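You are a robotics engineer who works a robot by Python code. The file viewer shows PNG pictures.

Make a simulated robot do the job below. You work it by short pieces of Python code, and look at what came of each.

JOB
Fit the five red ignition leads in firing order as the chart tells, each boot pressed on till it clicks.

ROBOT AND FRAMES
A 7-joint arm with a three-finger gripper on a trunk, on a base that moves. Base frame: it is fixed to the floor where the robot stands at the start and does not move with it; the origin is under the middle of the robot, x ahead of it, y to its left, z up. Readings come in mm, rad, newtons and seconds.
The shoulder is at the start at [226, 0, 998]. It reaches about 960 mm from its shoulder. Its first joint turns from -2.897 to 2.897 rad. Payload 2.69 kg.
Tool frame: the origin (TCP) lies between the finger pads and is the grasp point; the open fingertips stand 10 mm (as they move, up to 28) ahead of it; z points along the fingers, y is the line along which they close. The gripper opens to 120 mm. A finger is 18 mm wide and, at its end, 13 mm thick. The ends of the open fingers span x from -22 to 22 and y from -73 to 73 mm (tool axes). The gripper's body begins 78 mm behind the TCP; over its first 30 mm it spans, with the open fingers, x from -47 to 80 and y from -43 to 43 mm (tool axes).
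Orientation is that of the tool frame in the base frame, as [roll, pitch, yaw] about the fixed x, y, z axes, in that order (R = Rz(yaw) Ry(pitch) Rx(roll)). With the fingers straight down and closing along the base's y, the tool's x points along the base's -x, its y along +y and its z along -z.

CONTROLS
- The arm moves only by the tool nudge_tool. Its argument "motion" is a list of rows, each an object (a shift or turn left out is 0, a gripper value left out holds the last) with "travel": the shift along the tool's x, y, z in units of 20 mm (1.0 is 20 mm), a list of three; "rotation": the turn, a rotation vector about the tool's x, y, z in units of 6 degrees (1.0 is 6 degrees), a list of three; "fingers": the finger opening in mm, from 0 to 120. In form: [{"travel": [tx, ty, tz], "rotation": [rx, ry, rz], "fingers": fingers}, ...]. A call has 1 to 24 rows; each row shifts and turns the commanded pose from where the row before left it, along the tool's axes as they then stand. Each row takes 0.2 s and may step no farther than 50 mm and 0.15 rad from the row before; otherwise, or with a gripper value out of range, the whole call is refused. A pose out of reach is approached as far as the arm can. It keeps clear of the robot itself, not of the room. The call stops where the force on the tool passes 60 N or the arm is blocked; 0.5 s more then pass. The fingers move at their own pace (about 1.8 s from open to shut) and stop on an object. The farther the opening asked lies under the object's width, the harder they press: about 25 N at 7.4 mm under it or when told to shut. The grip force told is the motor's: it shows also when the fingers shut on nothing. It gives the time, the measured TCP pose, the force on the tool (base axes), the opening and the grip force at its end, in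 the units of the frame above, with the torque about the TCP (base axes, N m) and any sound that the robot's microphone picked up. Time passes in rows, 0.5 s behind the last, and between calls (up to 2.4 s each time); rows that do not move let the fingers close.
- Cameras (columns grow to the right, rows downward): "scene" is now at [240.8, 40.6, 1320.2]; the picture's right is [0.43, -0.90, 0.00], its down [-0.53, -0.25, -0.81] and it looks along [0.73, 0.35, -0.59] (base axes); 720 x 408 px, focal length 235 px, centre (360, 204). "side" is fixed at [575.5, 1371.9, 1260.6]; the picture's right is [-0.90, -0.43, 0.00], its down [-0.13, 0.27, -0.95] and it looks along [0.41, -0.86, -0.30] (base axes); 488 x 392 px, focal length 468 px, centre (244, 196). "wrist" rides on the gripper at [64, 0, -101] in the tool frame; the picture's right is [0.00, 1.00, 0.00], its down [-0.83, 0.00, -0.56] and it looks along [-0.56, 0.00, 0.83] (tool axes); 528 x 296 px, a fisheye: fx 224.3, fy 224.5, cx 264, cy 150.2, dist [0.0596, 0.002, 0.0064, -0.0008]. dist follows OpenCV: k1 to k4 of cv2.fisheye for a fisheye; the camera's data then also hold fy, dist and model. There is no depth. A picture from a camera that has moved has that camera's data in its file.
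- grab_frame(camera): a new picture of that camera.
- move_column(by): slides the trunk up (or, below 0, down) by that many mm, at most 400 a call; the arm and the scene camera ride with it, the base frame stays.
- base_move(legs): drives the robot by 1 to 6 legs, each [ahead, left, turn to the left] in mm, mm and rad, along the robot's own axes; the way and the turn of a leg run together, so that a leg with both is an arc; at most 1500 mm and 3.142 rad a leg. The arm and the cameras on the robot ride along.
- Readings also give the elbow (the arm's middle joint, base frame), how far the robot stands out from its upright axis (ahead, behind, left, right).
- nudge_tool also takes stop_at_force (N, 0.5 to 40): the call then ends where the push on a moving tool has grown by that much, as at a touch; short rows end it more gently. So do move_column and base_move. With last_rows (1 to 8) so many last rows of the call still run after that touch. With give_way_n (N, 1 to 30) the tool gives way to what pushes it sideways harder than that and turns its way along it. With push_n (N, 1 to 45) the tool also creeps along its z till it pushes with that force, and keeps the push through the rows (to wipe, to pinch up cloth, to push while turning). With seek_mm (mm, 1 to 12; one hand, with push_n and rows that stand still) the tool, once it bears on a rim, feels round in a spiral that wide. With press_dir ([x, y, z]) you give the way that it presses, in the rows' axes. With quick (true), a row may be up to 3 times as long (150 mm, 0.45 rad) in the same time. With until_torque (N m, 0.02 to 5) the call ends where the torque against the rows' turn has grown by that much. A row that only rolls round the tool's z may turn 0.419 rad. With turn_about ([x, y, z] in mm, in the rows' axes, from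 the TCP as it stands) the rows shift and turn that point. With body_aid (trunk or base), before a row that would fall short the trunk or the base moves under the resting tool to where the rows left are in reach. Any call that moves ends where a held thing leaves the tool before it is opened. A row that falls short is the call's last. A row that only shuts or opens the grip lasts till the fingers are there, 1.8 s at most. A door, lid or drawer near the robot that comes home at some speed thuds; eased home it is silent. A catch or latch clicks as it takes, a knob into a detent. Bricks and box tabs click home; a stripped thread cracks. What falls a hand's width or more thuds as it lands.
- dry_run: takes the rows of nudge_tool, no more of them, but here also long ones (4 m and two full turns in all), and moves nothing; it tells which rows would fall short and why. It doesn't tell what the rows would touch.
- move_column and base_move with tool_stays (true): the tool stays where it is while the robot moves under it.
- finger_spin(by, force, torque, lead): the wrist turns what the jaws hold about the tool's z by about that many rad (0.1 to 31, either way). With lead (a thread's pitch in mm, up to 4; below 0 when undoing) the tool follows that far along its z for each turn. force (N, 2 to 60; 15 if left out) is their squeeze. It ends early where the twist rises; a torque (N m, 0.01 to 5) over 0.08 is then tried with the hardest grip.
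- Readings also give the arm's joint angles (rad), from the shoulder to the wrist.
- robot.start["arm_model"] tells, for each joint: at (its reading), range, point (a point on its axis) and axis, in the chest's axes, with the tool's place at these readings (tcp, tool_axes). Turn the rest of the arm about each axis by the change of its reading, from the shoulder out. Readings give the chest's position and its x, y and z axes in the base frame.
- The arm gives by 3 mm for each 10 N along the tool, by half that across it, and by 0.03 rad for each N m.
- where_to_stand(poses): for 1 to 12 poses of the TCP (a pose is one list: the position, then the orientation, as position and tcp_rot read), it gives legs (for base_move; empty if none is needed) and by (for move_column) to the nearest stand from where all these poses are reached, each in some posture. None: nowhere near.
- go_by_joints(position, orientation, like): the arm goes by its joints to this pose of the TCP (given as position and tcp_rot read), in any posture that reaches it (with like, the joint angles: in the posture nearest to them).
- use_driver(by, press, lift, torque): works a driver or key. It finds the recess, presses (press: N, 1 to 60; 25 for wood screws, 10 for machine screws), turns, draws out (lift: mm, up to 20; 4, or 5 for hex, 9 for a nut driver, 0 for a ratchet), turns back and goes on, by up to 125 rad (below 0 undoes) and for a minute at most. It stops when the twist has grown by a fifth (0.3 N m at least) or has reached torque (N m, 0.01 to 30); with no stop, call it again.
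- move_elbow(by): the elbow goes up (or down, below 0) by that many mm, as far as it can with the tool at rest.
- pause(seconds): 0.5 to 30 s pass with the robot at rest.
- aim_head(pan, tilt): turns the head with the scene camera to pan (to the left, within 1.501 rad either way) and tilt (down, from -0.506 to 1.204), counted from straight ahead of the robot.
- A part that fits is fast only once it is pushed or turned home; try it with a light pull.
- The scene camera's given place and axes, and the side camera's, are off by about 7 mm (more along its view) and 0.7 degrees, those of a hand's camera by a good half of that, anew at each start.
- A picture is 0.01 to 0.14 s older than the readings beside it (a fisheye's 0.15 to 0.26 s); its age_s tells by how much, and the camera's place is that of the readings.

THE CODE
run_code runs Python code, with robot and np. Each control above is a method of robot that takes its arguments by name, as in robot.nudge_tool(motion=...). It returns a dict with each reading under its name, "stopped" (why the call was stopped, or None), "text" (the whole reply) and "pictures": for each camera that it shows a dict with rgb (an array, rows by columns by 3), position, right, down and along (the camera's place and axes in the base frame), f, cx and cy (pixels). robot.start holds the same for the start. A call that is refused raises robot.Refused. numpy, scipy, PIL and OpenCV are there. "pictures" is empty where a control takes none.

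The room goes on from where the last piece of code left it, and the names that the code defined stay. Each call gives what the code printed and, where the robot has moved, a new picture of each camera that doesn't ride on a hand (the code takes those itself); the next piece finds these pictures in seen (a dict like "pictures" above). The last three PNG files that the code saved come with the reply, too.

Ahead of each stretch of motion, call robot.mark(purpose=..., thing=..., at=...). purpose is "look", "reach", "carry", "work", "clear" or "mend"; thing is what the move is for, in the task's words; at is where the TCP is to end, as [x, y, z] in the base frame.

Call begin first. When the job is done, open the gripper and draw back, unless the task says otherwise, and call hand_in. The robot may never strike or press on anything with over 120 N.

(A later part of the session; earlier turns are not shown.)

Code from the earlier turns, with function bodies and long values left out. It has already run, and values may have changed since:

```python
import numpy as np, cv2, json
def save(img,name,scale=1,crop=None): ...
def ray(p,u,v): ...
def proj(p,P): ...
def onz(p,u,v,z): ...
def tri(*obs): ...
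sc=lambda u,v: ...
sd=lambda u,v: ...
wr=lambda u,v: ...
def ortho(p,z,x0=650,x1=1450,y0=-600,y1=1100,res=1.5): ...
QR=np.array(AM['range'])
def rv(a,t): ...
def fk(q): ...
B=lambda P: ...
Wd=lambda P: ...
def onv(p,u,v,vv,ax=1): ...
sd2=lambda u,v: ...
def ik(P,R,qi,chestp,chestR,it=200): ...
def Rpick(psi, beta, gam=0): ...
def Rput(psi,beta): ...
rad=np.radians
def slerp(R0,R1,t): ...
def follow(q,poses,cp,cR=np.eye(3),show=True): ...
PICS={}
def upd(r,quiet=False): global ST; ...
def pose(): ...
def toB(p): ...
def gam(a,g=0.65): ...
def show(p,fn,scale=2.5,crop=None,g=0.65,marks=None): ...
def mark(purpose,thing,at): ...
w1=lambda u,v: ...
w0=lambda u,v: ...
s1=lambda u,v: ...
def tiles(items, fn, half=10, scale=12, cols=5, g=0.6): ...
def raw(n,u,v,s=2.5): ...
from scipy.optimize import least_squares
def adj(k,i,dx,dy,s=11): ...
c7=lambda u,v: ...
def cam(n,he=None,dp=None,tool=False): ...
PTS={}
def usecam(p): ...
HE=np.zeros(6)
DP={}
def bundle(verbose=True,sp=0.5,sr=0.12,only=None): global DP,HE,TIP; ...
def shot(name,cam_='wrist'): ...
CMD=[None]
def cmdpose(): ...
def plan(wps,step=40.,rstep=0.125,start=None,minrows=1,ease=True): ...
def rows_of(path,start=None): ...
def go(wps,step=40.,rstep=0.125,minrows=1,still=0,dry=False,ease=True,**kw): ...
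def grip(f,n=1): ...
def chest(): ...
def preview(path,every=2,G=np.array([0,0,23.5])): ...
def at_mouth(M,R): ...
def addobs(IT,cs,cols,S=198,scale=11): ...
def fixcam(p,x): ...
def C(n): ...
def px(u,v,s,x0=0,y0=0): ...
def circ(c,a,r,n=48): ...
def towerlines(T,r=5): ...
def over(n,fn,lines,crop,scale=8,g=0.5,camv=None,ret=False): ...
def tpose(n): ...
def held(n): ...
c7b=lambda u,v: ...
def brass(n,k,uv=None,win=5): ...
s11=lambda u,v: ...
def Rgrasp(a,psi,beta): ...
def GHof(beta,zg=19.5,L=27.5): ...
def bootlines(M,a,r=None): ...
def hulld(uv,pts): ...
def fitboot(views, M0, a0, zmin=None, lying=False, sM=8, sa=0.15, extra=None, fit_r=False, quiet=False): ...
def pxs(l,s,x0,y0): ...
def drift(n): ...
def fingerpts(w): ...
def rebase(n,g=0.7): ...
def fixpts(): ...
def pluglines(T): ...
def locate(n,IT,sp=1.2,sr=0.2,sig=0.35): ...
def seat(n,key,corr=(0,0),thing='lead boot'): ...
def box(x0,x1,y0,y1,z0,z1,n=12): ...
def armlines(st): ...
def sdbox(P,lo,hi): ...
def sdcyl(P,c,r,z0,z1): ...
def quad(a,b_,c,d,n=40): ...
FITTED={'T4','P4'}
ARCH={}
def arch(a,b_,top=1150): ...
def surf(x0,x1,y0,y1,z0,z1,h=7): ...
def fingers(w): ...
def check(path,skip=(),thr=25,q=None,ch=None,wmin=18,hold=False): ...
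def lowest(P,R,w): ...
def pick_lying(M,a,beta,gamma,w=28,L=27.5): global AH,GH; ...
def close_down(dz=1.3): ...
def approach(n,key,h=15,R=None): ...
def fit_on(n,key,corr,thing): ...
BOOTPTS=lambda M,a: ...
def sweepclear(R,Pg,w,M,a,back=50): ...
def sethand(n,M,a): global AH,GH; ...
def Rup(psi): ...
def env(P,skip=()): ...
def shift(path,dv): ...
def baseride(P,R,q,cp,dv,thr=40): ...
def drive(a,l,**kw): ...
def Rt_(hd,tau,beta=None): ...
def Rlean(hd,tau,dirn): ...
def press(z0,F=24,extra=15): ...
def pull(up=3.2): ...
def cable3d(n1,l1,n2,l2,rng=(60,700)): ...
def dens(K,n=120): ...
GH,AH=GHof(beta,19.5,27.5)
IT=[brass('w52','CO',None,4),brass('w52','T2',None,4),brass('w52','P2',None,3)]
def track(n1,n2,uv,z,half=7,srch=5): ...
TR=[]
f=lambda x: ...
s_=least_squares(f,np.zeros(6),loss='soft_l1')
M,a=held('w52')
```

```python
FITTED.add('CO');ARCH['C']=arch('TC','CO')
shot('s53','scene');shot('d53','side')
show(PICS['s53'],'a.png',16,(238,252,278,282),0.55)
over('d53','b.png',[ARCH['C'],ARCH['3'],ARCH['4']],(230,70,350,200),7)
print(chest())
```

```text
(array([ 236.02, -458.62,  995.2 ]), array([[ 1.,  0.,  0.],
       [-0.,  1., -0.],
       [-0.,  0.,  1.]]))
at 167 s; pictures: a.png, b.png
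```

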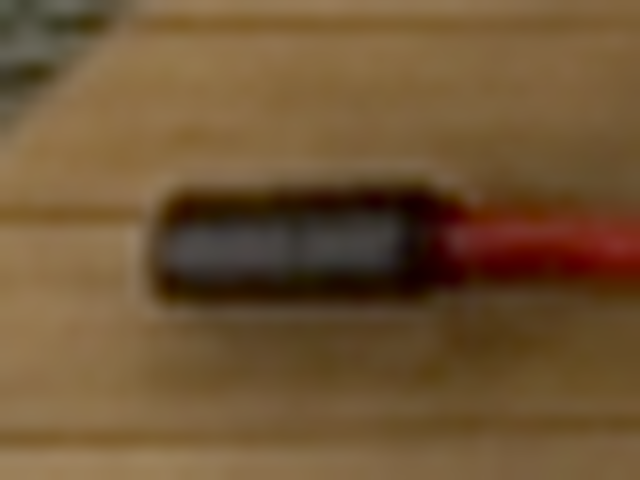

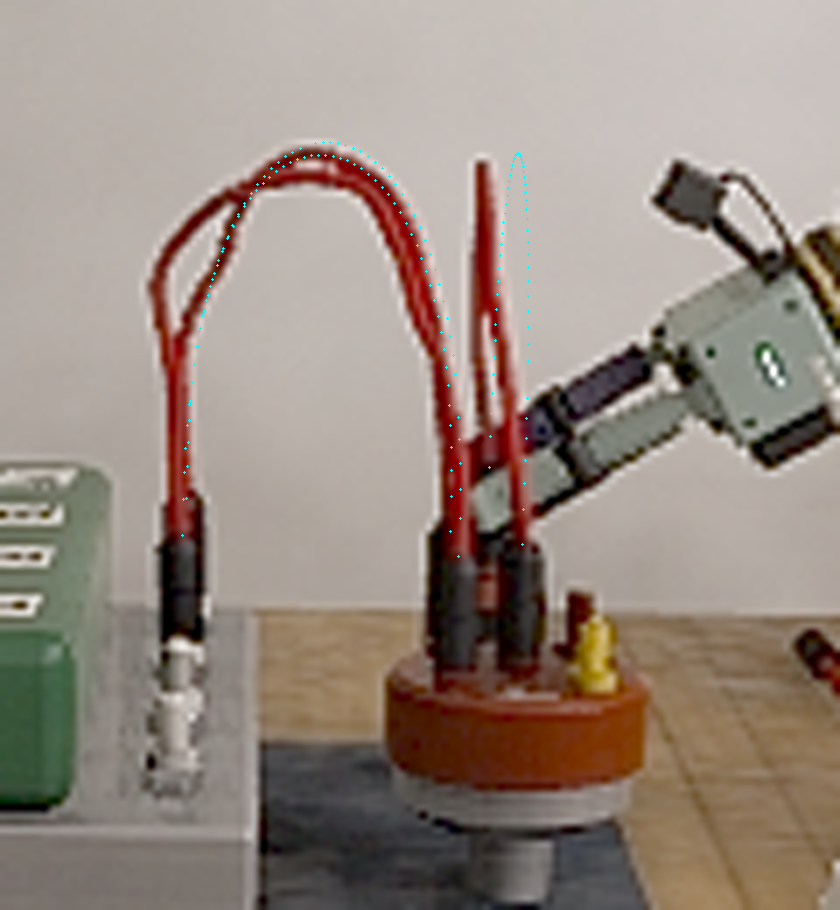

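```python
oA=pxs([(152,250),(160,200),(250,190),(400,188),(160,298),(280,300),(400,296)],16,238,252)
MA,aA=fitboot([(C('s53'),oA,px(440,247,16,238,252))],np.array([765,-195,868.7]),[0,1,0],zmin=859.7,lying=True,sM=15,sa=0.3)
GHs,AHs=GH.copy(),AH.copy()
P0,R0=cmdpose();cp,cR=chest()
def simA(base,hdP=-45):
    global GH,AH
    d=np.array([base[0]+126-cp[0],base[1]-cp[1],0]);ch=(cp+d,cR)
    be=rad(10);Rg=Rpick(np.arctan2(aA[1],aA[0]),be,0);GH,AH=GHof(be,23.5,27.5);Pg=MA-Rg@GH;Pp=Pg-Rg[:,2]*75
    wps=[(P0-R0[:,2]*60,R0,28),((790,-400,1030),slerp(R0,Rg,0.45),28),(Pp-d,Rg,30)]
    print('--- base',base);q=check(plan(wps,start=(P0,R0)),skip=('CO','archC'),thr=30)
    q=check(plan([(Pg,Rg,18)],start=(Pp,Rg)),q=q,ch=ch,thr=-5)
    Ra=Rlean(-45,25,215);Rb=Rlean(-25,14,190);Rc_=Rlean(-35,12,180);Rd=Rlean(hdP,6,175);Re=Rup(rad(hdP))
    wps=[(at_mouth((785,-170,930),slerp(Rg,Ra,0.45)),slerp(Rg,Ra,0.45),18),(at_mouth((830,-120,1010),Ra),Ra),(at_mouth((930,-80,1035),Rb),Rb),(at_mouth((1020,-92,1025),Rc_),Rc_),(at_mouth(PTS['P2']+[0,0,30],Rd),Rd),(at_mouth(PTS['P2']+[0,0,-20],Re),Re)]
    q=check(plan(wps,start=(Pg,Rg)),q=q,ch=ch,thr=40,hold=True,skip=('table','P2'))
    GH,AH=GHs,AHs
for b in[(173,-166),(200,-230),(230,-280),(230,-166)]:simA(b)
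print(QR)
```

```text
M [ 755.4 -170.9  868.7] a [ 0.02  1.   -0.  ] r 8.69 sd [1.27 0.92 0.7  0.02 0.04 0.05] cost 2.7
--- base (173, -166)
rows 21 ik err 0.000 qmin [-1.4   1.45  0.95  2.08  1.13  1.25 -0.8 ] qmax [-0.9   1.89  1.16  2.24  2.19  1.9   0.29] end elbow [ 572. -216. 1122.] wrist [ 691. -549. 1197.]
fing-coil 22@0
rows 5 ik err 0.000 qmin [-0.94  1.79  1.18  2.12  1.15  1.82  0.28] qmax [-0.91  1.88  1.3   2.21  1.28  1.89  0.28] end elbow [ 632.   95. 1084.] wrist [ 754. -243. 1124.]

rows 26 ik err 0.000 qmin [-1.56  0.79  0.86  1.62  1.28  0.8   0.08] qmax [-0.97  1.79  1.28  2.44  1.97  1.8   0.61] end elbow [591. 102. 847.] wrist [ 898.   55. 1033.]
fing-cover 12@25; boot-block 17@25; fing-block 23@25; boot-cover 23@23; fore-chart 23@23; fing-P1 24@25; wrist-chart 25@21; fing-arch3 31@19; fing-T3 35@19; body-block 38@25
--- base (200, -230)
rows 21 ik err 0.000 qmin [-1.39  1.45  0.95  2.08  1.12  1.25 -0.8 ] qmax [-1.11  1.83  1.12  2.24  2.19  1.95  0.38] end elbow [ 519. -167. 1104.] wrist [ 664. -485. 1197.]
fing-coil 22@0
rows 5 ik err 0.000 qmin [-1.15  1.73  1.1   2.23  1.14  1.87  0.38] qmax [-1.11  1.82  1.23  2.32  1.29  1.94  0.38] end elbow [ 601.   79. 1062.] wrist [ 754. -243. 1124.]

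rows 26 ik err 0.000 qmin [-1.64  0.75  0.75  1.59  1.26  0.9   0.28] qmax [-1.11  1.71  1.21  2.39  1.72  1.86  0.76] end elbow [592.  51. 840.] wrist [ 898.   55. 1033.]
fing-cover 12@25; boot-block 17@25; fing-block 23@25; boot-cover 23@23; fing-P1 24@25; wrist-chart 25@21; fing-arch3 31@19; fore-chart 33@21; fing-T3 35@19; body-block 38@25
--- base (230, -280)
rows 21 ik err 0.000 qmin [-1.38  1.45  0.94  2.08  1.11  1.25 -0.8 ] qmax [-1.27  1.77  1.12  2.29  2.19  2.    0.46] end elbow [ 467. -134. 1085.] wrist [ 634. -435. 1197.]
fing-coil 22@0
rows 5 ik err 0.000 qmin [-1.33  1.65  1.02  2.31  1.13  1.93  0.47] qmax [-1.28  1.75  1.17  2.4   1.3   1.99  0.49] end elbow [ 574.   59. 1038.] wrist [ 754. -243. 1124.]

rows 26 ik err 0.000 qmin [-1.7   0.74  0.68  1.58  1.14  0.98  0.41] qmax [-1.19  1.64  1.14  2.4   1.55  1.92  0.85] end elbow [597.  13. 837.] wrist [ 898.   55. 1033.]
fing-cover 12@25; boot-block 17@25; fing-block 23@25; boot-cover 23@23; fing-P1 24@25; wrist-chart 25@21; fing-arch3 31@19; fore-chart 33@21; fing-T3 35@19; body-block 38@25
--- base (230, -166)
rows 20 ik err 0.000 qmin [-1.39  1.45  0.95  2.08  1.03  1.25 -0.8 ] qmax [-0.96  1.9   1.12  2.26  2.18  1.88  0.17] end elbow [ 554. -203. 1129.] wrist [ 634. -549. 1197.]
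fing-coil 23@0
rows 5 ik err 0.000 qmin [-1.    1.81  1.09  2.28  1.05  1.8   0.16] qmax [-0.97  1.89  1.23  2.38  1.19  1.87  0.17] end elbow [ 672.  107. 1091.] wrist [ 754. -243. 1124.]

rows 26 ik err 0.000 qmin [-1.65  0.69  0.77  1.82  1.2   0.9   0.08] qmax [-1.03  1.8   1.21  2.56  1.9   1.78  0.58] end elbow [612. 107. 817.] wrist [ 898.   55. 1033.]
fing-cover 12@25; boot-block 17@25; fore-chart 18@23; fing-block 23@25; boot-cover 23@23; fing-P1 24@25; wrist-chart 25@21; fing-arch3 31@19; fing-T3 35@19; body-block 38@25
[[-2.86  2.86]
 [-1.15  2.16]
 [-2.57  2.57]
 [ 0.03  2.57]
 [-2.86  2.86]
 [-2.01  2.01]
 [-3.    3.  ]]
at 167 s; pictures: none, as the robot has not moved
```

```python
def carryA(Rg,hdP=-42):
    Ra=Rlean(-45,22,225);Rb=Rlean(-25,12,190);Rc_=Rlean(-30,10,180);Rd=Rlean(hdP,5,175);Re=Rup(rad(hdP))
    return [(at_mouth((775,-155,930),slerp(Rg,Ra,0.45)),slerp(Rg,Ra,0.45),18),(at_mouth((830,-115,1010),Ra),Ra),(at_mouth((930,-82,1035),Rb),Rb),(at_mouth((1020,-95,1025),Rc_),Rc_),(at_mouth(PTS['P2']+[0,0,30],Rd),Rd),(at_mouth(PTS['P2']+[0,0,-20],Re),Re)]
def simA(base,up,hdP=-42):
    global GH,AH
    d=np.array([base[0]+126-cp[0],base[1]-cp[1],up]);ch=(cp+d,cR)
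    be=rad(10);Rg=Rpick(np.arctan2(aA[1],aA[0]),be,0);GH,AH=GHof(be,23.5,27.5);Pg=MA-Rg@GH;Pp=Pg-Rg[:,2]*(75+up*0.8)
    wps=[(P0-R0[:,2]*60,R0,28),((790,-400,1030),slerp(R0,Rg,0.45),28),(Pp-d,Rg,30)]
    print('--- base',base,up,Pp-d);q=check(plan(wps,start=(P0,R0)),skip=('CO','archC'),thr=30)
    q=check(plan([(Pg,Rg,18)],start=(Pp,Rg)),q=q,ch=ch,thr=-5)
    q=check(plan(carryA(Rg,hdP),start=(Pg,Rg))[2:],q=q,ch=ch,thr=45,hold=True,skip=('P2',))
    GH,AH=GHs,AHs
for b,up in[((173,-166),0),((140,-166),0),((173,-200),100),((173,-166),100),((173,-166),150)]:simA(b,up)
```

```text
--- base (173, -166) 0 [ 691.57 -508.13  965.66]
rows 21 ik err 0.000 qmin [-1.4   1.45  0.95  2.08  1.13  1.25 -0.8 ] qmax [-0.9   1.89  1.16  2.24  2.19  1.9   0.29] end elbow [ 572. -216. 1122.] wrist [ 691. -549. 1197.]
fing-coil 22@0
rows 5 ik err 0.000 qmin [-0.94  1.79  1.18  2.12  1.15  1.82  0.28] qmax [-0.91  1.88  1.3   2.21  1.28  1.89  0.28] end elbow [ 632.   95. 1084.] wrist [ 754. -243. 1124.]

rows 24 ik err 0.000 qmin [-1.55  0.85  0.84  1.67  1.29  0.8   0.03] qmax [-1.04  1.72  1.15  2.41  1.97  1.72  0.53] end elbow [586. 104. 844.] wrist [ 888.   46. 1033.]
fore-table -18@23; elbow-table -1@20; upper-table 7@20; fing-cover 13@23; boot-block 17@23; boot-table 21@0; fing-block 23@23; boot-cover 23@21; fing-table 26@0; fing-P1 26@23; fing-arch3 27@17; fore-chart 31@21; fing-T3 32@17; body-cap 36@23; wrist-chart 37@20; body-T3 40@23; body-block 40@23; boot-arch3 40@17; fing-cap 41@23; boot-T3 43@17; body-arch3 44@23
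--- base (140, -166) 0 [ 724.57 -508.13  965.66]
rows 21 ik err 0.000 qmin [-1.4   1.45  0.95  2.01  1.19  1.25 -0.8 ] qmax [-0.86  1.89  1.21  2.24  2.19  1.91  0.36] end elbow [ 582. -225. 1119.] wrist [ 724. -549. 1197.]
fing-coil 22@0
rows 5 ik err 0.000 qmin [-0.9   1.79  1.22  2.02  1.2   1.82  0.35] qmax [-0.87  1.88  1.33  2.11  1.32  1.9   0.35] end elbow [ 610.   86. 1082.] wrist [ 754. -243. 1124.]

rows 24 ik err 0.000 qmin [-1.49  0.9   0.88  1.54  1.33  0.75  0.04] qmax [-0.97  1.73  1.19  2.33  1.99  1.72  0.56] end elbow [575.  96. 859.] wrist [ 888.   46. 1033.]
fore-table -3@23; elbow-table 12@20; fing-cover 13@23; boot-block 17@23; upper-table 20@20; boot-table 21@0; fing-block 23@23; boot-cover 23@21; fing-table 26@0; fing-P1 26@23; fing-arch3 27@17; fing-T3 32@17; fore-chart 34@21; body-cap 36@23; wrist-chart 37@20; body-T3 40@23; body-block 40@23; boot-arch3 40@17; fing-cap 41@23; boot-T3 43@17; body-arch3 44@23
--- base (173, -200) 100 [ 691.3  -488.02  944.44]
rows 21 ik err 0.000 qmin [-1.4   1.45  0.95  2.08  1.18  1.25 -0.8 ] qmax [-0.96  1.85  1.18  2.24  2.19  1.89  0.32] end elbow [ 561. -198. 1106.] wrist [ 691. -529. 1176.]
fing-coil 22@0
rows 7 ik err 0.000 qmin [-1.04  1.66  1.2   2.17  1.2   1.72  0.31] qmax [-0.97  1.83  1.52  2.3   1.53  1.88  0.33] end elbow [ 613.   90. 1127.] wrist [ 754. -243. 1124.]

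rows 24 ik err 0.000 qmin [-1.88  0.72  1.06  1.6   1.34  0.65  0.35] qmax [-1.16  1.59  1.4   2.46  1.83  1.61  0.88] end elbow [549.  72. 911.] wrist [ 888.   46. 1033.]
fing-cover 13@23; boot-block 17@23; boot-table 21@0; fing-block 23@23; boot-cover 23@21; fing-table 26@0; fing-P1 26@23; fing-arch3 27@17; fing-T3 32@17; body-cap 36@23; wrist-chart 37@20; fore-chart 40@21; body-T3 40@23; body-block 40@23; boot-arch3 40@17; fing-cap 41@23; fore-table 42@23; boot-T3 43@17; body-arch3 44@23
--- base (173, -166) 100 [ 691.3  -522.02  944.44]
rows 21 ik err 0.000 qmin [-1.4   1.45  0.95  2.08  1.16  1.25 -0.8 ] qmax [-0.87  1.88  1.21  2.24  2.19  1.87  0.25] end elbow [ 582. -223. 1115.] wrist [ 691. -563. 1176.]
fing-coil 22@0
rows 7 ik err 0.000 qmin [-0.94  1.69  1.23  2.14  1.18  1.69  0.24] qmax [-0.87  1.86  1.54  2.28  1.5   1.85  0.25] end elbow [ 640.  100. 1138.] wrist [ 754. -243. 1124.]

rows 24 ik err 0.000 qmin [-1.87  0.73  1.11  1.66  1.4   0.62  0.23] qmax [-1.13  1.63  1.42  2.51  1.98  1.57  0.79] end elbow [553. 105. 912.] wrist [ 888.   46. 1033.]
fing-cover 13@23; boot-block 17@23; boot-table 21@0; fing-block 23@23; boot-cover 23@21; fing-table 26@0; fing-P1 26@23; fing-arch3 27@17; fing-T3 32@17; fore-chart 34@21; body-cap 36@23; wrist-chart 37@20; body-T3 40@23; body-block 40@23; boot-arch3 40@17; fing-cap 41@23; fore-table 42@23; boot-T3 43@17; body-arch3 44@23
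--- base (173, -166) 150 [ 691.17 -528.97  933.84]
rows 21 ik err 0.000 qmin [-1.4   1.45  0.95  2.08  1.18  1.25 -0.8 ] qmax [-0.85  1.87  1.23  2.24  2.19  1.85  0.23] end elbow [ 588. -227. 1112.] wrist [ 690. -570. 1166.]
fing-coil 22@0
rows 8 ik err 0.000 qmin [-0.93  1.64  1.25  2.15  1.2   1.63  0.22] qmax [-0.85  1.85  1.67  2.28  1.62  1.84  0.23] end elbow [ 644.   99. 1165.] wrist [ 754. -243. 1124.]

rows 24 ik err 0.000 qmin [-2.02  0.75  1.21  1.63  1.33  0.51  0.26] qmax [-1.13  1.6   1.56  2.52  1.94  1.5   0.96] end elbow [541. 103. 950.] wrist [ 888.   46. 1033.]
fing-cover 13@23; boot-block 17@23; boot-table 21@0; fing-block 23@23; boot-cover 23@21; fing-table 26@0; fing-P1 26@23; fing-arch3 27@17; fing-T3 32@17; fore-chart 35@21; body-cap 36@23; wrist-chart 37@20; body-T3 40@23; body-block 40@23; boot-arch3 40@17; fing-cap 41@23; boot-T3 43@17; body-arch3 44@23
at 167 s; pictures: none, as the robot has not moved
```

```python
be=rad(10);RgA=Rpick(np.arctan2(aA[1],aA[0]),be,0)
P0,R0=cmdpose()
Pe=np.array([765,-395,1005.]);Re=slerp(R0,RgA,0.4)
wps=[(P0-R0[:,2]*55,R0,28),(Pe,Re,30)]
q=check(plan(wps),skip=('CO',),thr=30)
d=np.array([63,268,100.]);gh,ah=GHof(be,23.5,27.5);PgA=MA-RgA@gh;PpA=PgA-RgA[:,2]*60
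check([(Pe+[0,0,100]+d*[t,t,0],Re,30) for t in(1,)],q=q,ch=(cp+d,cR),thr=80)
check(plan([(PpA,RgA,30)],start=(Pe+d,Re)),q=q,ch=(cp+d,cR),thr=60)
mark('clear','coil lead boot',Pe)
grip(23)
r=go(wps,step=36)
shot('w54');show(PICS['w54'],'a.png',2.5)
```

```text
rows 11 ik err 0.000 qmin [-1.46  1.45  0.94  2.08  1.51  1.25 -0.81] qmax [-1.27  1.61  1.12  2.32  2.18  1.52 -0.22] end elbow [ 428. -111. 1031.] wrist [ 632. -360. 1196.]
fing-archC 6@0; fing-coil 23@0
rows 1 ik err 0.000 qmin [-1.4   1.61  0.95  2.26  1.51  1.52 -0.22] qmax [-1.4   1.61  0.95  2.26  1.51  1.52 -0.22] end elbow [ 491.  157. 1131.] wrist [ 695.  -92. 1296.]

rows 13 ik err 0.000 qmin [-1.39  1.62  0.96  2.26  1.38  1.52 -0.2 ] qmax [-0.98  1.73  1.38  2.27  1.5   1.78  0.29] end elbow [ 625.   84. 1159.] wrist [ 754. -254. 1183.]
fing-table 59@12
P [ 935.5 -337.3 1004.3] z [ 0.86 -0.   -0.51] x [0.51 0.02 0.86] F [0.  0.  0.3] T [0.01 0.02 0.02] w 23.0 g 0.1 stop None
  q [-1.248, 1.445, 1.136, 2.051, 2.194, 1.239, -0.78] elbow [ 480. -128.  969.] chest [ 235. -458.  997.]
  >> mean force: [0.04, 0.03, -0.51]
  >> joints allow a turn about the tool's z of: [2.269, -2.967]
P [ 763.2 -392.3 1007.9] z [ 0.56 -0.15 -0.81] x [ 0.61 -0.59  0.53] F [-0.3 -0.2 -0.6] T [0.   0.01 0.02] w 30.2 g 0.0 stop None
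  q [-1.396, 1.6, 0.942, 2.253, 1.504, 1.531, -0.209] elbow [ 428. -110. 1028.] chest [ 235. -458.  997.]
  >> joints allow a turn about the tool's z of: [3.142, -2.793]
  rows 12 off [-1.8  2.7  2.9] [-0.18  0.23 -0.22]
at 171 s; pictures: scene, side, a.png
```

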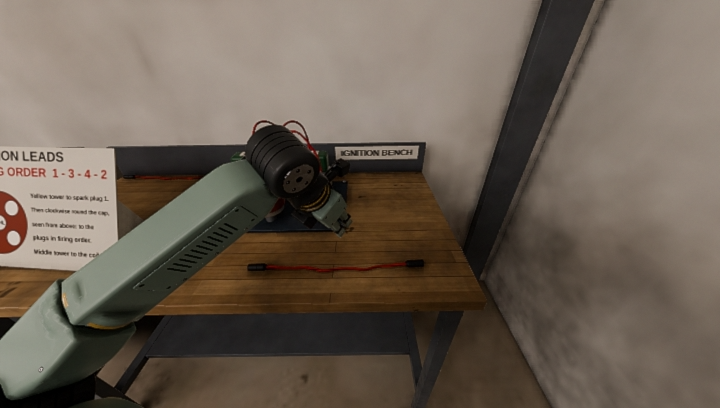

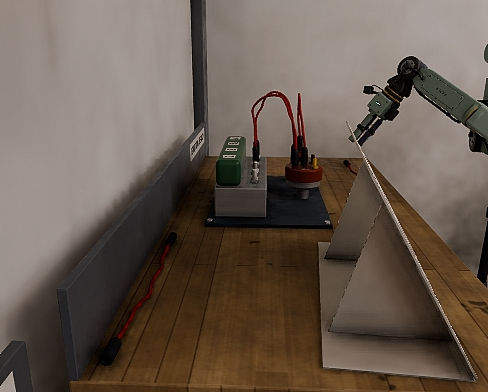

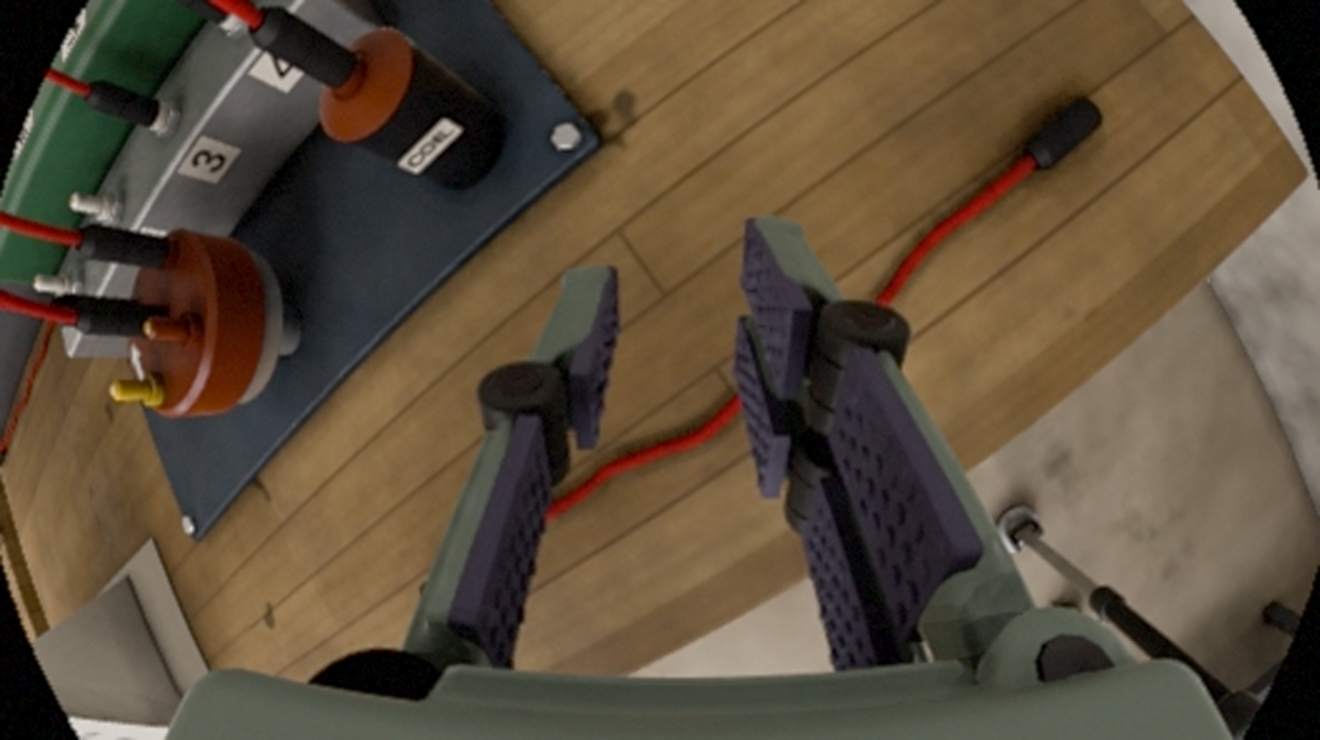

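```python
mark('reach','lead for plug 2, first boot',PgA)
r=upd(robot.move_column(by=100));CMD[0]=None
r=drive(63,268)
shot('w55');rebase('w55',1.0)
GH,AH=gh,ah
wps=[(PpA,RgA,30)]
check(plan(wps),thr=60)
if not r['stopped']:
    r=go(wps,step=36)
    shot('w56');print(drift('w56'))
    over('w56','a.png',bootlines(MA,aA),(184,40,344,220),6)
```

```text
P [ 763.3 -391.1 1046.1] z [ 0.56 -0.15 -0.81] x [ 0.61 -0.59  0.53] F [ 0.2 -0.3  0.2] T [-0.01  0.03 -0.01] w 30.2 g 0.0 stop None
  q [-1.396, 1.604, 0.942, 2.253, 1.503, 1.529, -0.209] elbow [ 425. -110. 1069.] chest [ 235. -458. 1035.]
  >> out of reach, approached as far as the arm can: row 1
P [ 828.7 -119.3 1046.7] z [ 0.56 -0.15 -0.81] x [ 0.61 -0.59  0.53] F [ 0.5  0.7 -0.1] T [-0.04  0.01 -0.01] w 30.2 g 0.1 stop None
  q [-1.396, 1.604, 0.941, 2.251, 1.503, 1.529, -0.209] elbow [ 494.  165. 1070.] chest [ 300. -183. 1036.]
rows 13 ik err 0.000 qmin [-1.39  1.61  0.95  2.2   1.25  1.54 -0.19] qmax [-0.96  1.8   1.25  2.25  1.49  1.85  0.3 ] end elbow [ 628.   81. 1128.] wrist [ 754. -254. 1183.]
fing-table 59@12
P [ 754.9 -214.8  949.7] z [ 0.    0.17 -0.98] x [-0.02 -0.98 -0.17] F [ 0.2  0.1 -0.6] T [ 0.01  0.01 -0.02] w 30.2 g 0.1 stop None
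  q [-0.981, 1.848, 1.272, 2.204, 1.225, 1.803, 0.316] elbow [ 622.   77. 1144.] chest [ 301. -185. 1036.]
  >> joints allow a turn about the tool's z of: [2.618, -3.316]
  rows 13 off [ 0.3 -1.9 -1.2] [-0.09 -0.03 -0.19]
(array([-0.3, -1.1,  1. ]), array([0.12, 0.02, 0.05]))
at 178 s; pictures: scene, side, a.png
```

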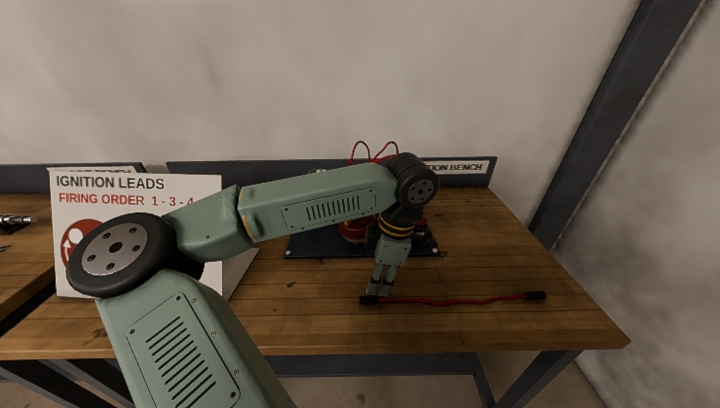

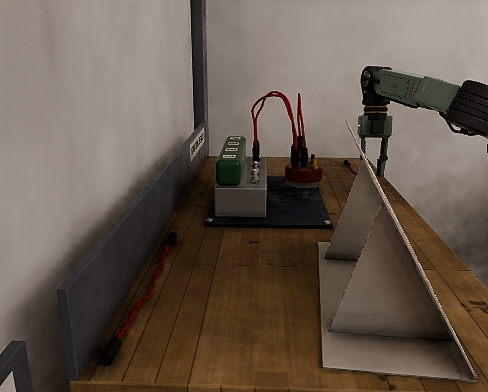

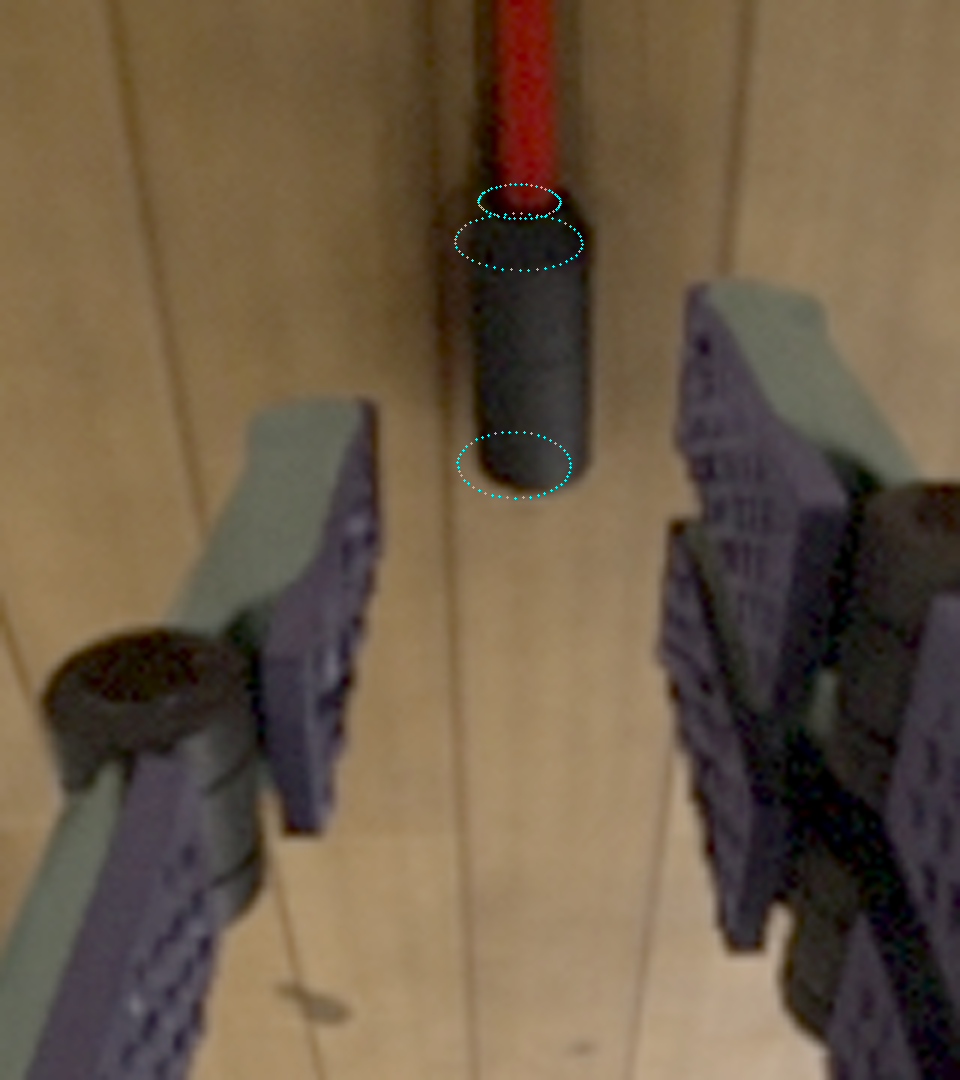

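```python
o56=pxs([(470,260),(474,350),(478,440),(490,475),(535,492),(578,478),(591,440),(592,340),(593,250),(580,212),(484,212)],6,184,40)
M1,a1=fitboot([(C('w56'),o56,px(526,209,6,184,40))],MA,aA,zmin=859.8,lying=True,sM=5,sa=0.1)
over('w56','a.png',bootlines(M1,a1),(234,55,314,135),8)
rebase('w56',0.8)
Pg,Rg=pick_lying(M1,a1,be,0,28)
```

```text
M [ 752.1 -171.2  867.7] a [-0.02  1.   -0.  ] r 8.67 sd [0.26 0.79 1.15 0.01 0.01 0.06] cost 4.3
grasp [ 752.83 -202.85  891.39] axis depth zg 24.004413371381588
P [ 752.1 -205.2  897. ] z [-0.01  0.17 -0.98] x [ 0.02 -0.98 -0.17] F [0.4 0.3 0.8] T [ 0.01 -0.    0.  ] w 28.0 g 0.1 stop None
  q [-1.007, 1.789, 1.391, 2.265, 1.333, 1.737, 0.269] elbow [ 620.   88. 1119.] chest [ 301. -185. 1036.]
  >> joints allow a turn about the tool's z of: [2.793, -3.316]
  rows 6 off [-0.8 -1.2 -1.3] [ 0.08  0.09 -0.11]
P [ 752.1 -203.6  892. ] z [-0.01  0.17 -0.98] x [ 0.02 -0.98 -0.17] F [-0.7 -0.2  0.2] T [-0.03  0.03  0.01] w 28.0 g 0.0 stop stopped in row 8: the force on the tool changed by as much as was asked; the commanded pose now lies on the row's line, as far along as the tool got
  q [-1.011, 1.784, 1.403, 2.269, 1.346, 1.73, 0.271] elbow [ 621.   91. 1120.] chest [ 301. -185. 1036.]
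  >> joints allow a turn about the tool's z of: [2.793, -3.316]
  >> stopped in row 8: the force on the tool changed by as much as was asked; the commanded pose now lies on the row's line, as far along as the tool got
  rows 9 off [-0.7 -1.5  4.5] [ 0.08  0.09 -0.11]
at 182 s; pictures: scene, side, a.png
```

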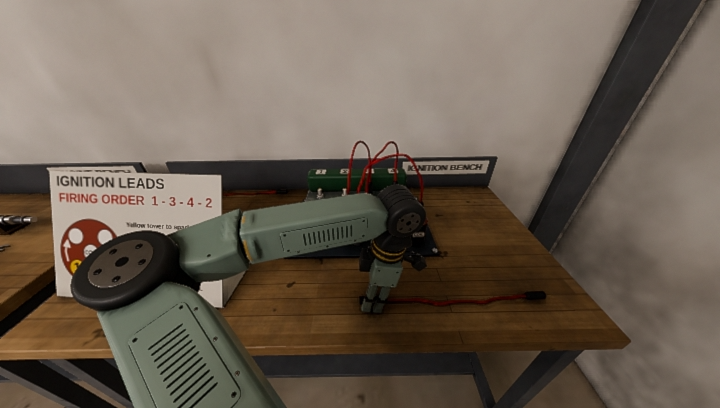

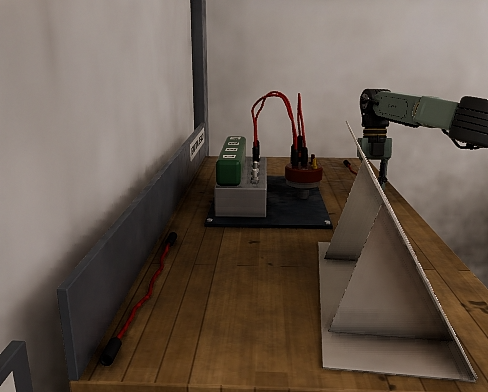

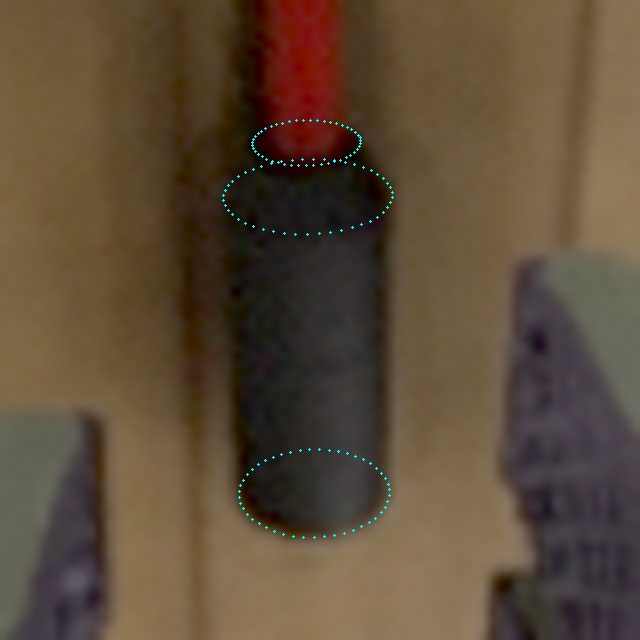

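```python
r=close_down(1.4)
shot('w57');show(PICS['w57'],'a.png',8,(214,80,324,210),0.5)
over('w57','b.png',bootlines(M1,a1),(214,80,324,210),8)
```

```text
P [ 751.4 -201.   891.5] z [-0.01  0.17 -0.98] x [ 0.02 -0.98 -0.17] F [-0.3 -0.1  1.6] T [-0.03  0.04  0.  ] w 17.7 g 24.9 stop None
  q [-1.014, 1.782, 1.405, 2.271, 1.347, 1.73, 0.272] elbow [ 618.   92. 1117.] chest [ 301. -185. 1036.]
  >> joints allow a turn about the tool's z of: [2.793, -3.316]
at 183 s; pictures: scene, side, a.png, b.png
```

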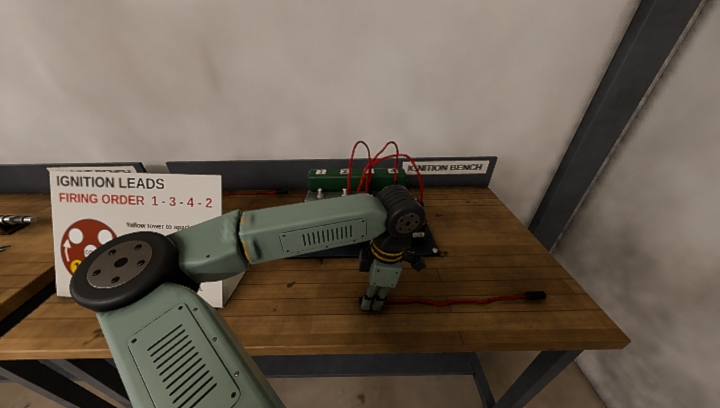

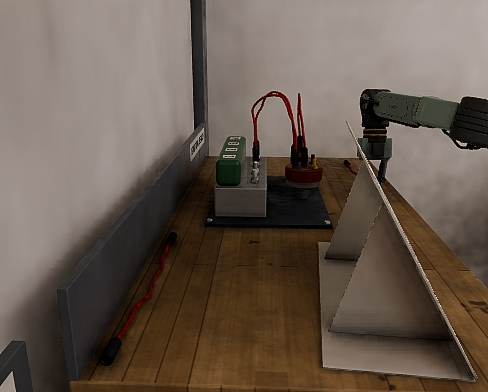

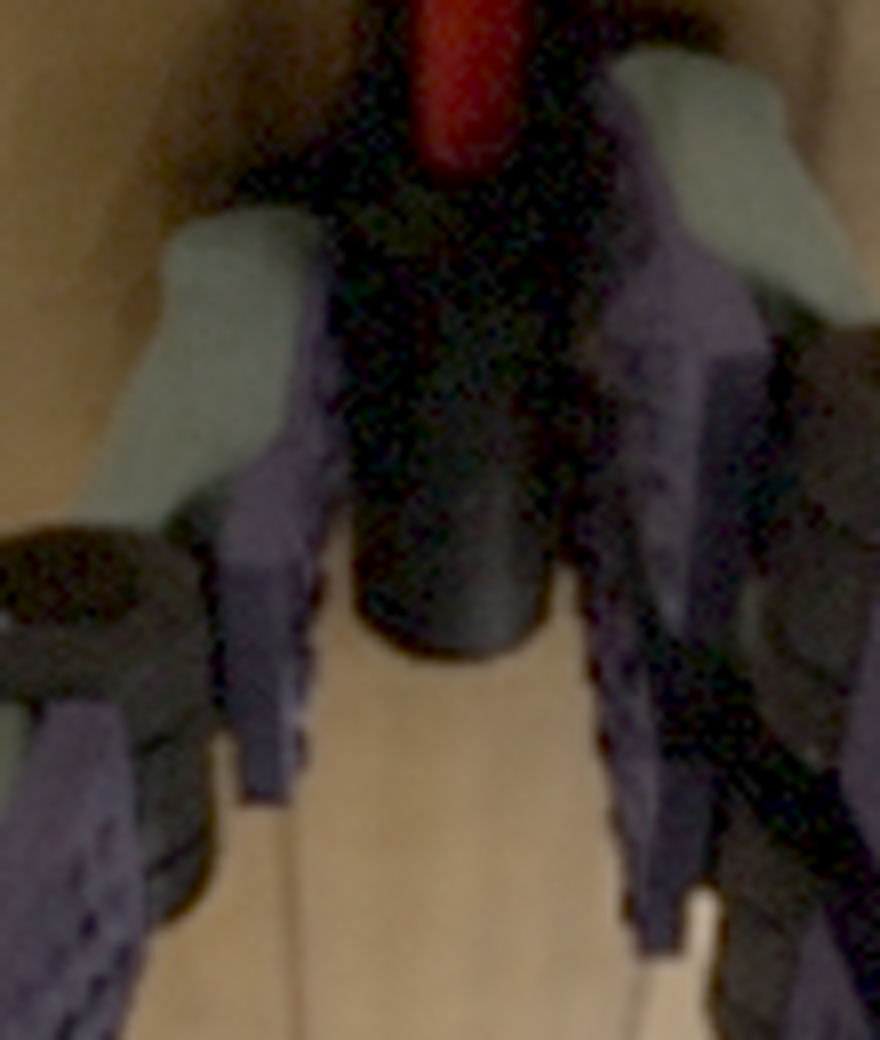

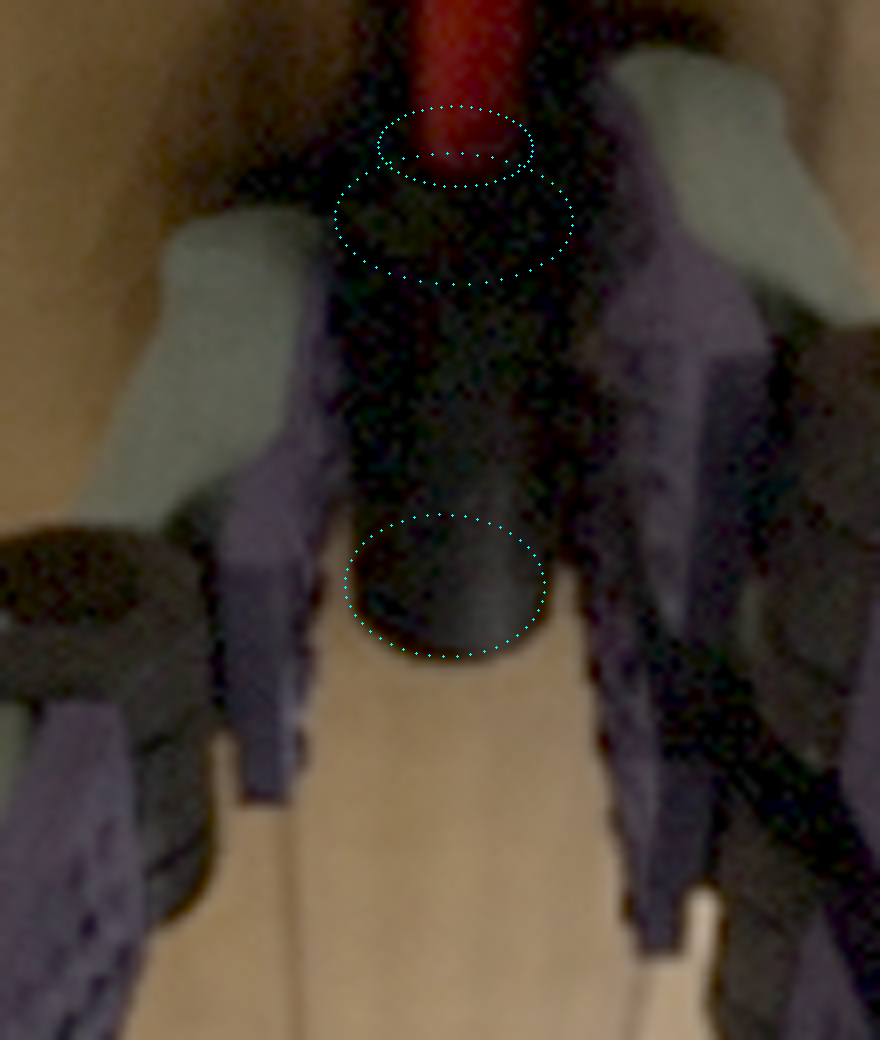

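```python
o57=pxs([(350,530),(353,590),(385,640),(455,663),(520,643),(552,595),(558,550)],8,214,80)
M2,a2=fitboot([(C('w57'),o57,px(466,180,8,214,80))],M1,a1,zmin=859.8,lying=True,sM=1.2,sa=0.04)
sethand('w57',M2,a2);rebase('w57',0.8)
P0,R0=cmdpose()
wps=carryA(R0)
path=plan(wps);check(path[2:],thr=30,hold=True,skip=('P2',));preview(path,2)
```

```text
M [ 751.4 -171.1  868.3] a [-0.02  1.   -0.  ] r 8.70 sd [0.15 0.59 0.56 0.01 0.01 0.05] cost 1.3
GH [-26.98  -0.42  29.94] AH [-0.98 -0.    0.18] beta 10.4 axis at x=-6: [-6.  -0.3 26.1]
rows 24 ik err 0.000 qmin [-1.73  0.83  0.99  1.66  1.36  0.71  0.14] qmax [-1.13  1.71  1.26  2.43  1.9   1.63  0.67] end elbow [565.  95. 878.] wrist [ 887.   46. 1035.]
fore-table 13@23; fing-cover 14@23; boot-block 17@23; boot-table 20@0; fing-block 23@23; boot-cover 23@21; elbow-table 26@20; fing-P1 27@23; fing-table 27@0; fing-arch3 27@17
0 boot [ 752. -198.  873.] a [-0.03  1.   -0.03] z [ 0.01  0.15 -0.99] wrist [ 749. -235. 1129.] elb [ 610.   98. 1116.] [-1.04  1.77  1.38  2.28  1.35  1.72  0.27] e0.00
2 boot [ 758. -193.  894.] a [-0.05  0.98 -0.2 ] z [ 0.12 -0.02 -0.99] wrist [ 726. -189. 1151.] elb [ 566.  130. 1096.] [-1.19  1.71  1.26  2.34  1.36  1.63  0.3 ] e0.00
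4 boot [ 766. -186.  920.] a [-0.05  0.92 -0.4 ] z [ 0.26 -0.2  -0.95] wrist [ 699. -135. 1166.] elb [ 515.  157. 1060.] [-1.35  1.59  1.15  2.39  1.37  1.54  0.35] e0.00
6 boot [ 775. -177.  947.] a [-0.03  0.82 -0.57] z [ 0.39 -0.36 -0.85] wrist [ 675.  -84. 1167.] elb [ 468.  169. 1012.] [-1.48  1.46  1.07  2.42  1.38  1.44  0.4 ] e0.00
8 boot [ 784. -166.  971.] a [ 0.03  0.69 -0.72] z [ 0.5  -0.5  -0.71] wrist [ 653.  -37. 1154.] elb [430. 166. 954.] [-1.58  1.29  1.03  2.43  1.38  1.35  0.49] e0.00
10 boot [ 793. -153.  994.] a [ 0.13  0.54 -0.83] z [ 0.6  -0.61 -0.52] wrist [ 638.    4. 1129.] elb [404. 147. 894.] [-1.66  1.11  1.01  2.43  1.37  1.26  0.59] e0.00
12 boot [ 806. -137. 1018.] a [ 0.22  0.38 -0.9 ] z [ 0.68 -0.67 -0.31] wrist [ 630.   35. 1098.] elb [391. 118. 840.] [-1.71  0.94  1.01  2.41  1.36  1.16  0.67] e0.00
14 boot [ 830. -115. 1041.] a [ 0.26  0.23 -0.94] z [ 0.77 -0.62 -0.13] wrist [ 630.   46. 1075.] elb [390.  95. 808.] [-1.72  0.83  1.02  2.4   1.44  1.03  0.61] e0.00
16 boot [ 871.  -94. 1055.] a [ 0.23  0.11 -0.97] z [ 0.87 -0.5  -0.04] wrist [ 646.   35. 1066.] elb [403.  91. 804.] [-1.68  0.82  1.05  2.39  1.67  0.9   0.35] e0.00
18 boot [ 941.  -83. 1061.] a [ 0.2   0.03 -0.98] z [ 0.91 -0.42 -0.01] wrist [ 706.   25. 1064.] elb [451.  99. 818.] [-1.51  0.87  1.04  2.26  1.9   0.8   0.14] e0.00
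20 boot [1016.  -95. 1052.] a [ 0.17 -0.   -0.99] z [ 0.87 -0.49 -0.03] wrist [ 791.   33. 1060.] elb [507. 104. 848.] [-1.33  0.97  1.03  2.    1.77  0.72  0.28] e0.00
22 boot [1074. -124. 1037.] a [ 0.09 -0.01 -1.  ] z [ 0.74 -0.66 -0.11] wrist [ 882.   47. 1067.] elb [571.  97. 888.] [-1.13  1.09  0.99  1.67  1.41  0.81  0.6 ] e0.00
24 boot [1077. -124.  994.] a [ 0.01 -0.   -1.  ] z [ 0.73 -0.66 -0.17] wrist [ 887.   47. 1039.] elb [567.  94. 878.] [-1.14  1.07  1.03  1.66  1.42  0.83  0.59] e0.00
25 boot [1077. -124.  988.] a [-0. -0. -1.] z [ 0.73 -0.66 -0.18] wrist [ 887.   46. 1035.] elb [566.  94. 877.] [-1.14  1.06  1.04  1.66  1.43  0.83  0.59] e0.00
at 183 s; pictures: none, as the robot has not moved
```

```python
Ra=Rlean(-50,25,245);Rb=Rlean(-38,18,210);Rc_=Rlean(-32,14,185)
wps=[(at_mouth((772,-155,925),slerp(R0,Ra,0.42)),slerp(R0,Ra,0.42)),(at_mouth((830,-120,1000),Ra),Ra),(at_mouth((895,-92,1030),Rb),Rb),(at_mouth((960,-84,1035),Rc_),Rc_)]
q=check(plan(wps)[2:],thr=45,hold=True)
mark('carry','lead boot to plug 2',at_mouth(PTS['P2']+[0,0,18],Rup(rad(-42))))
r=go(wps,step=34,rstep=0.115)
shot('w58');shot('s58','scene');shot('d58','side');print(drift('w58'))
show(PICS['w58'],'a.png',2.5);show(PICS['s58'],'b.png',4,(220,110,500,330));show(PICS['d58'],'c.png',4,(200,60,488,240))
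```

```text
rows 17 ik err 0.000 qmin [-1.66  0.86  0.99  2.15  1.35  0.78  0.31] qmax [-1.2   1.71  1.25  2.39  1.66  1.63  0.62] end elbow [462.  98. 820.] wrist [ 731.   50. 1058.]
boot-table 24@0; fing-table 30@0; fing-arch3 43@16
P [ 930.5  -72.1 1061.1] z [ 0.85 -0.52  0.02] x [-0.09 -0.11  0.99] F [ 0.4  0.4 -1.3] T [-0.   -0.03  0.02] w 17.7 g 24.8 stop None
  q [-1.463, 0.86, 1.0, 2.145, 1.66, 0.787, 0.414] elbow [462.  96. 814.] chest [ 301. -185. 1036.]
  >> joints allow a turn about the tool's z of: [2.618, -3.491]
  rows 21 off [-1.3 -0.3 -0.1] [-0.2  -0.32 -0.1 ]
(array([-0.3,  0.1,  1. ]), array([-0.37, -0.12, -0.04]))
at 189 s; pictures: scene, side, a.png, b.png, c.png
```

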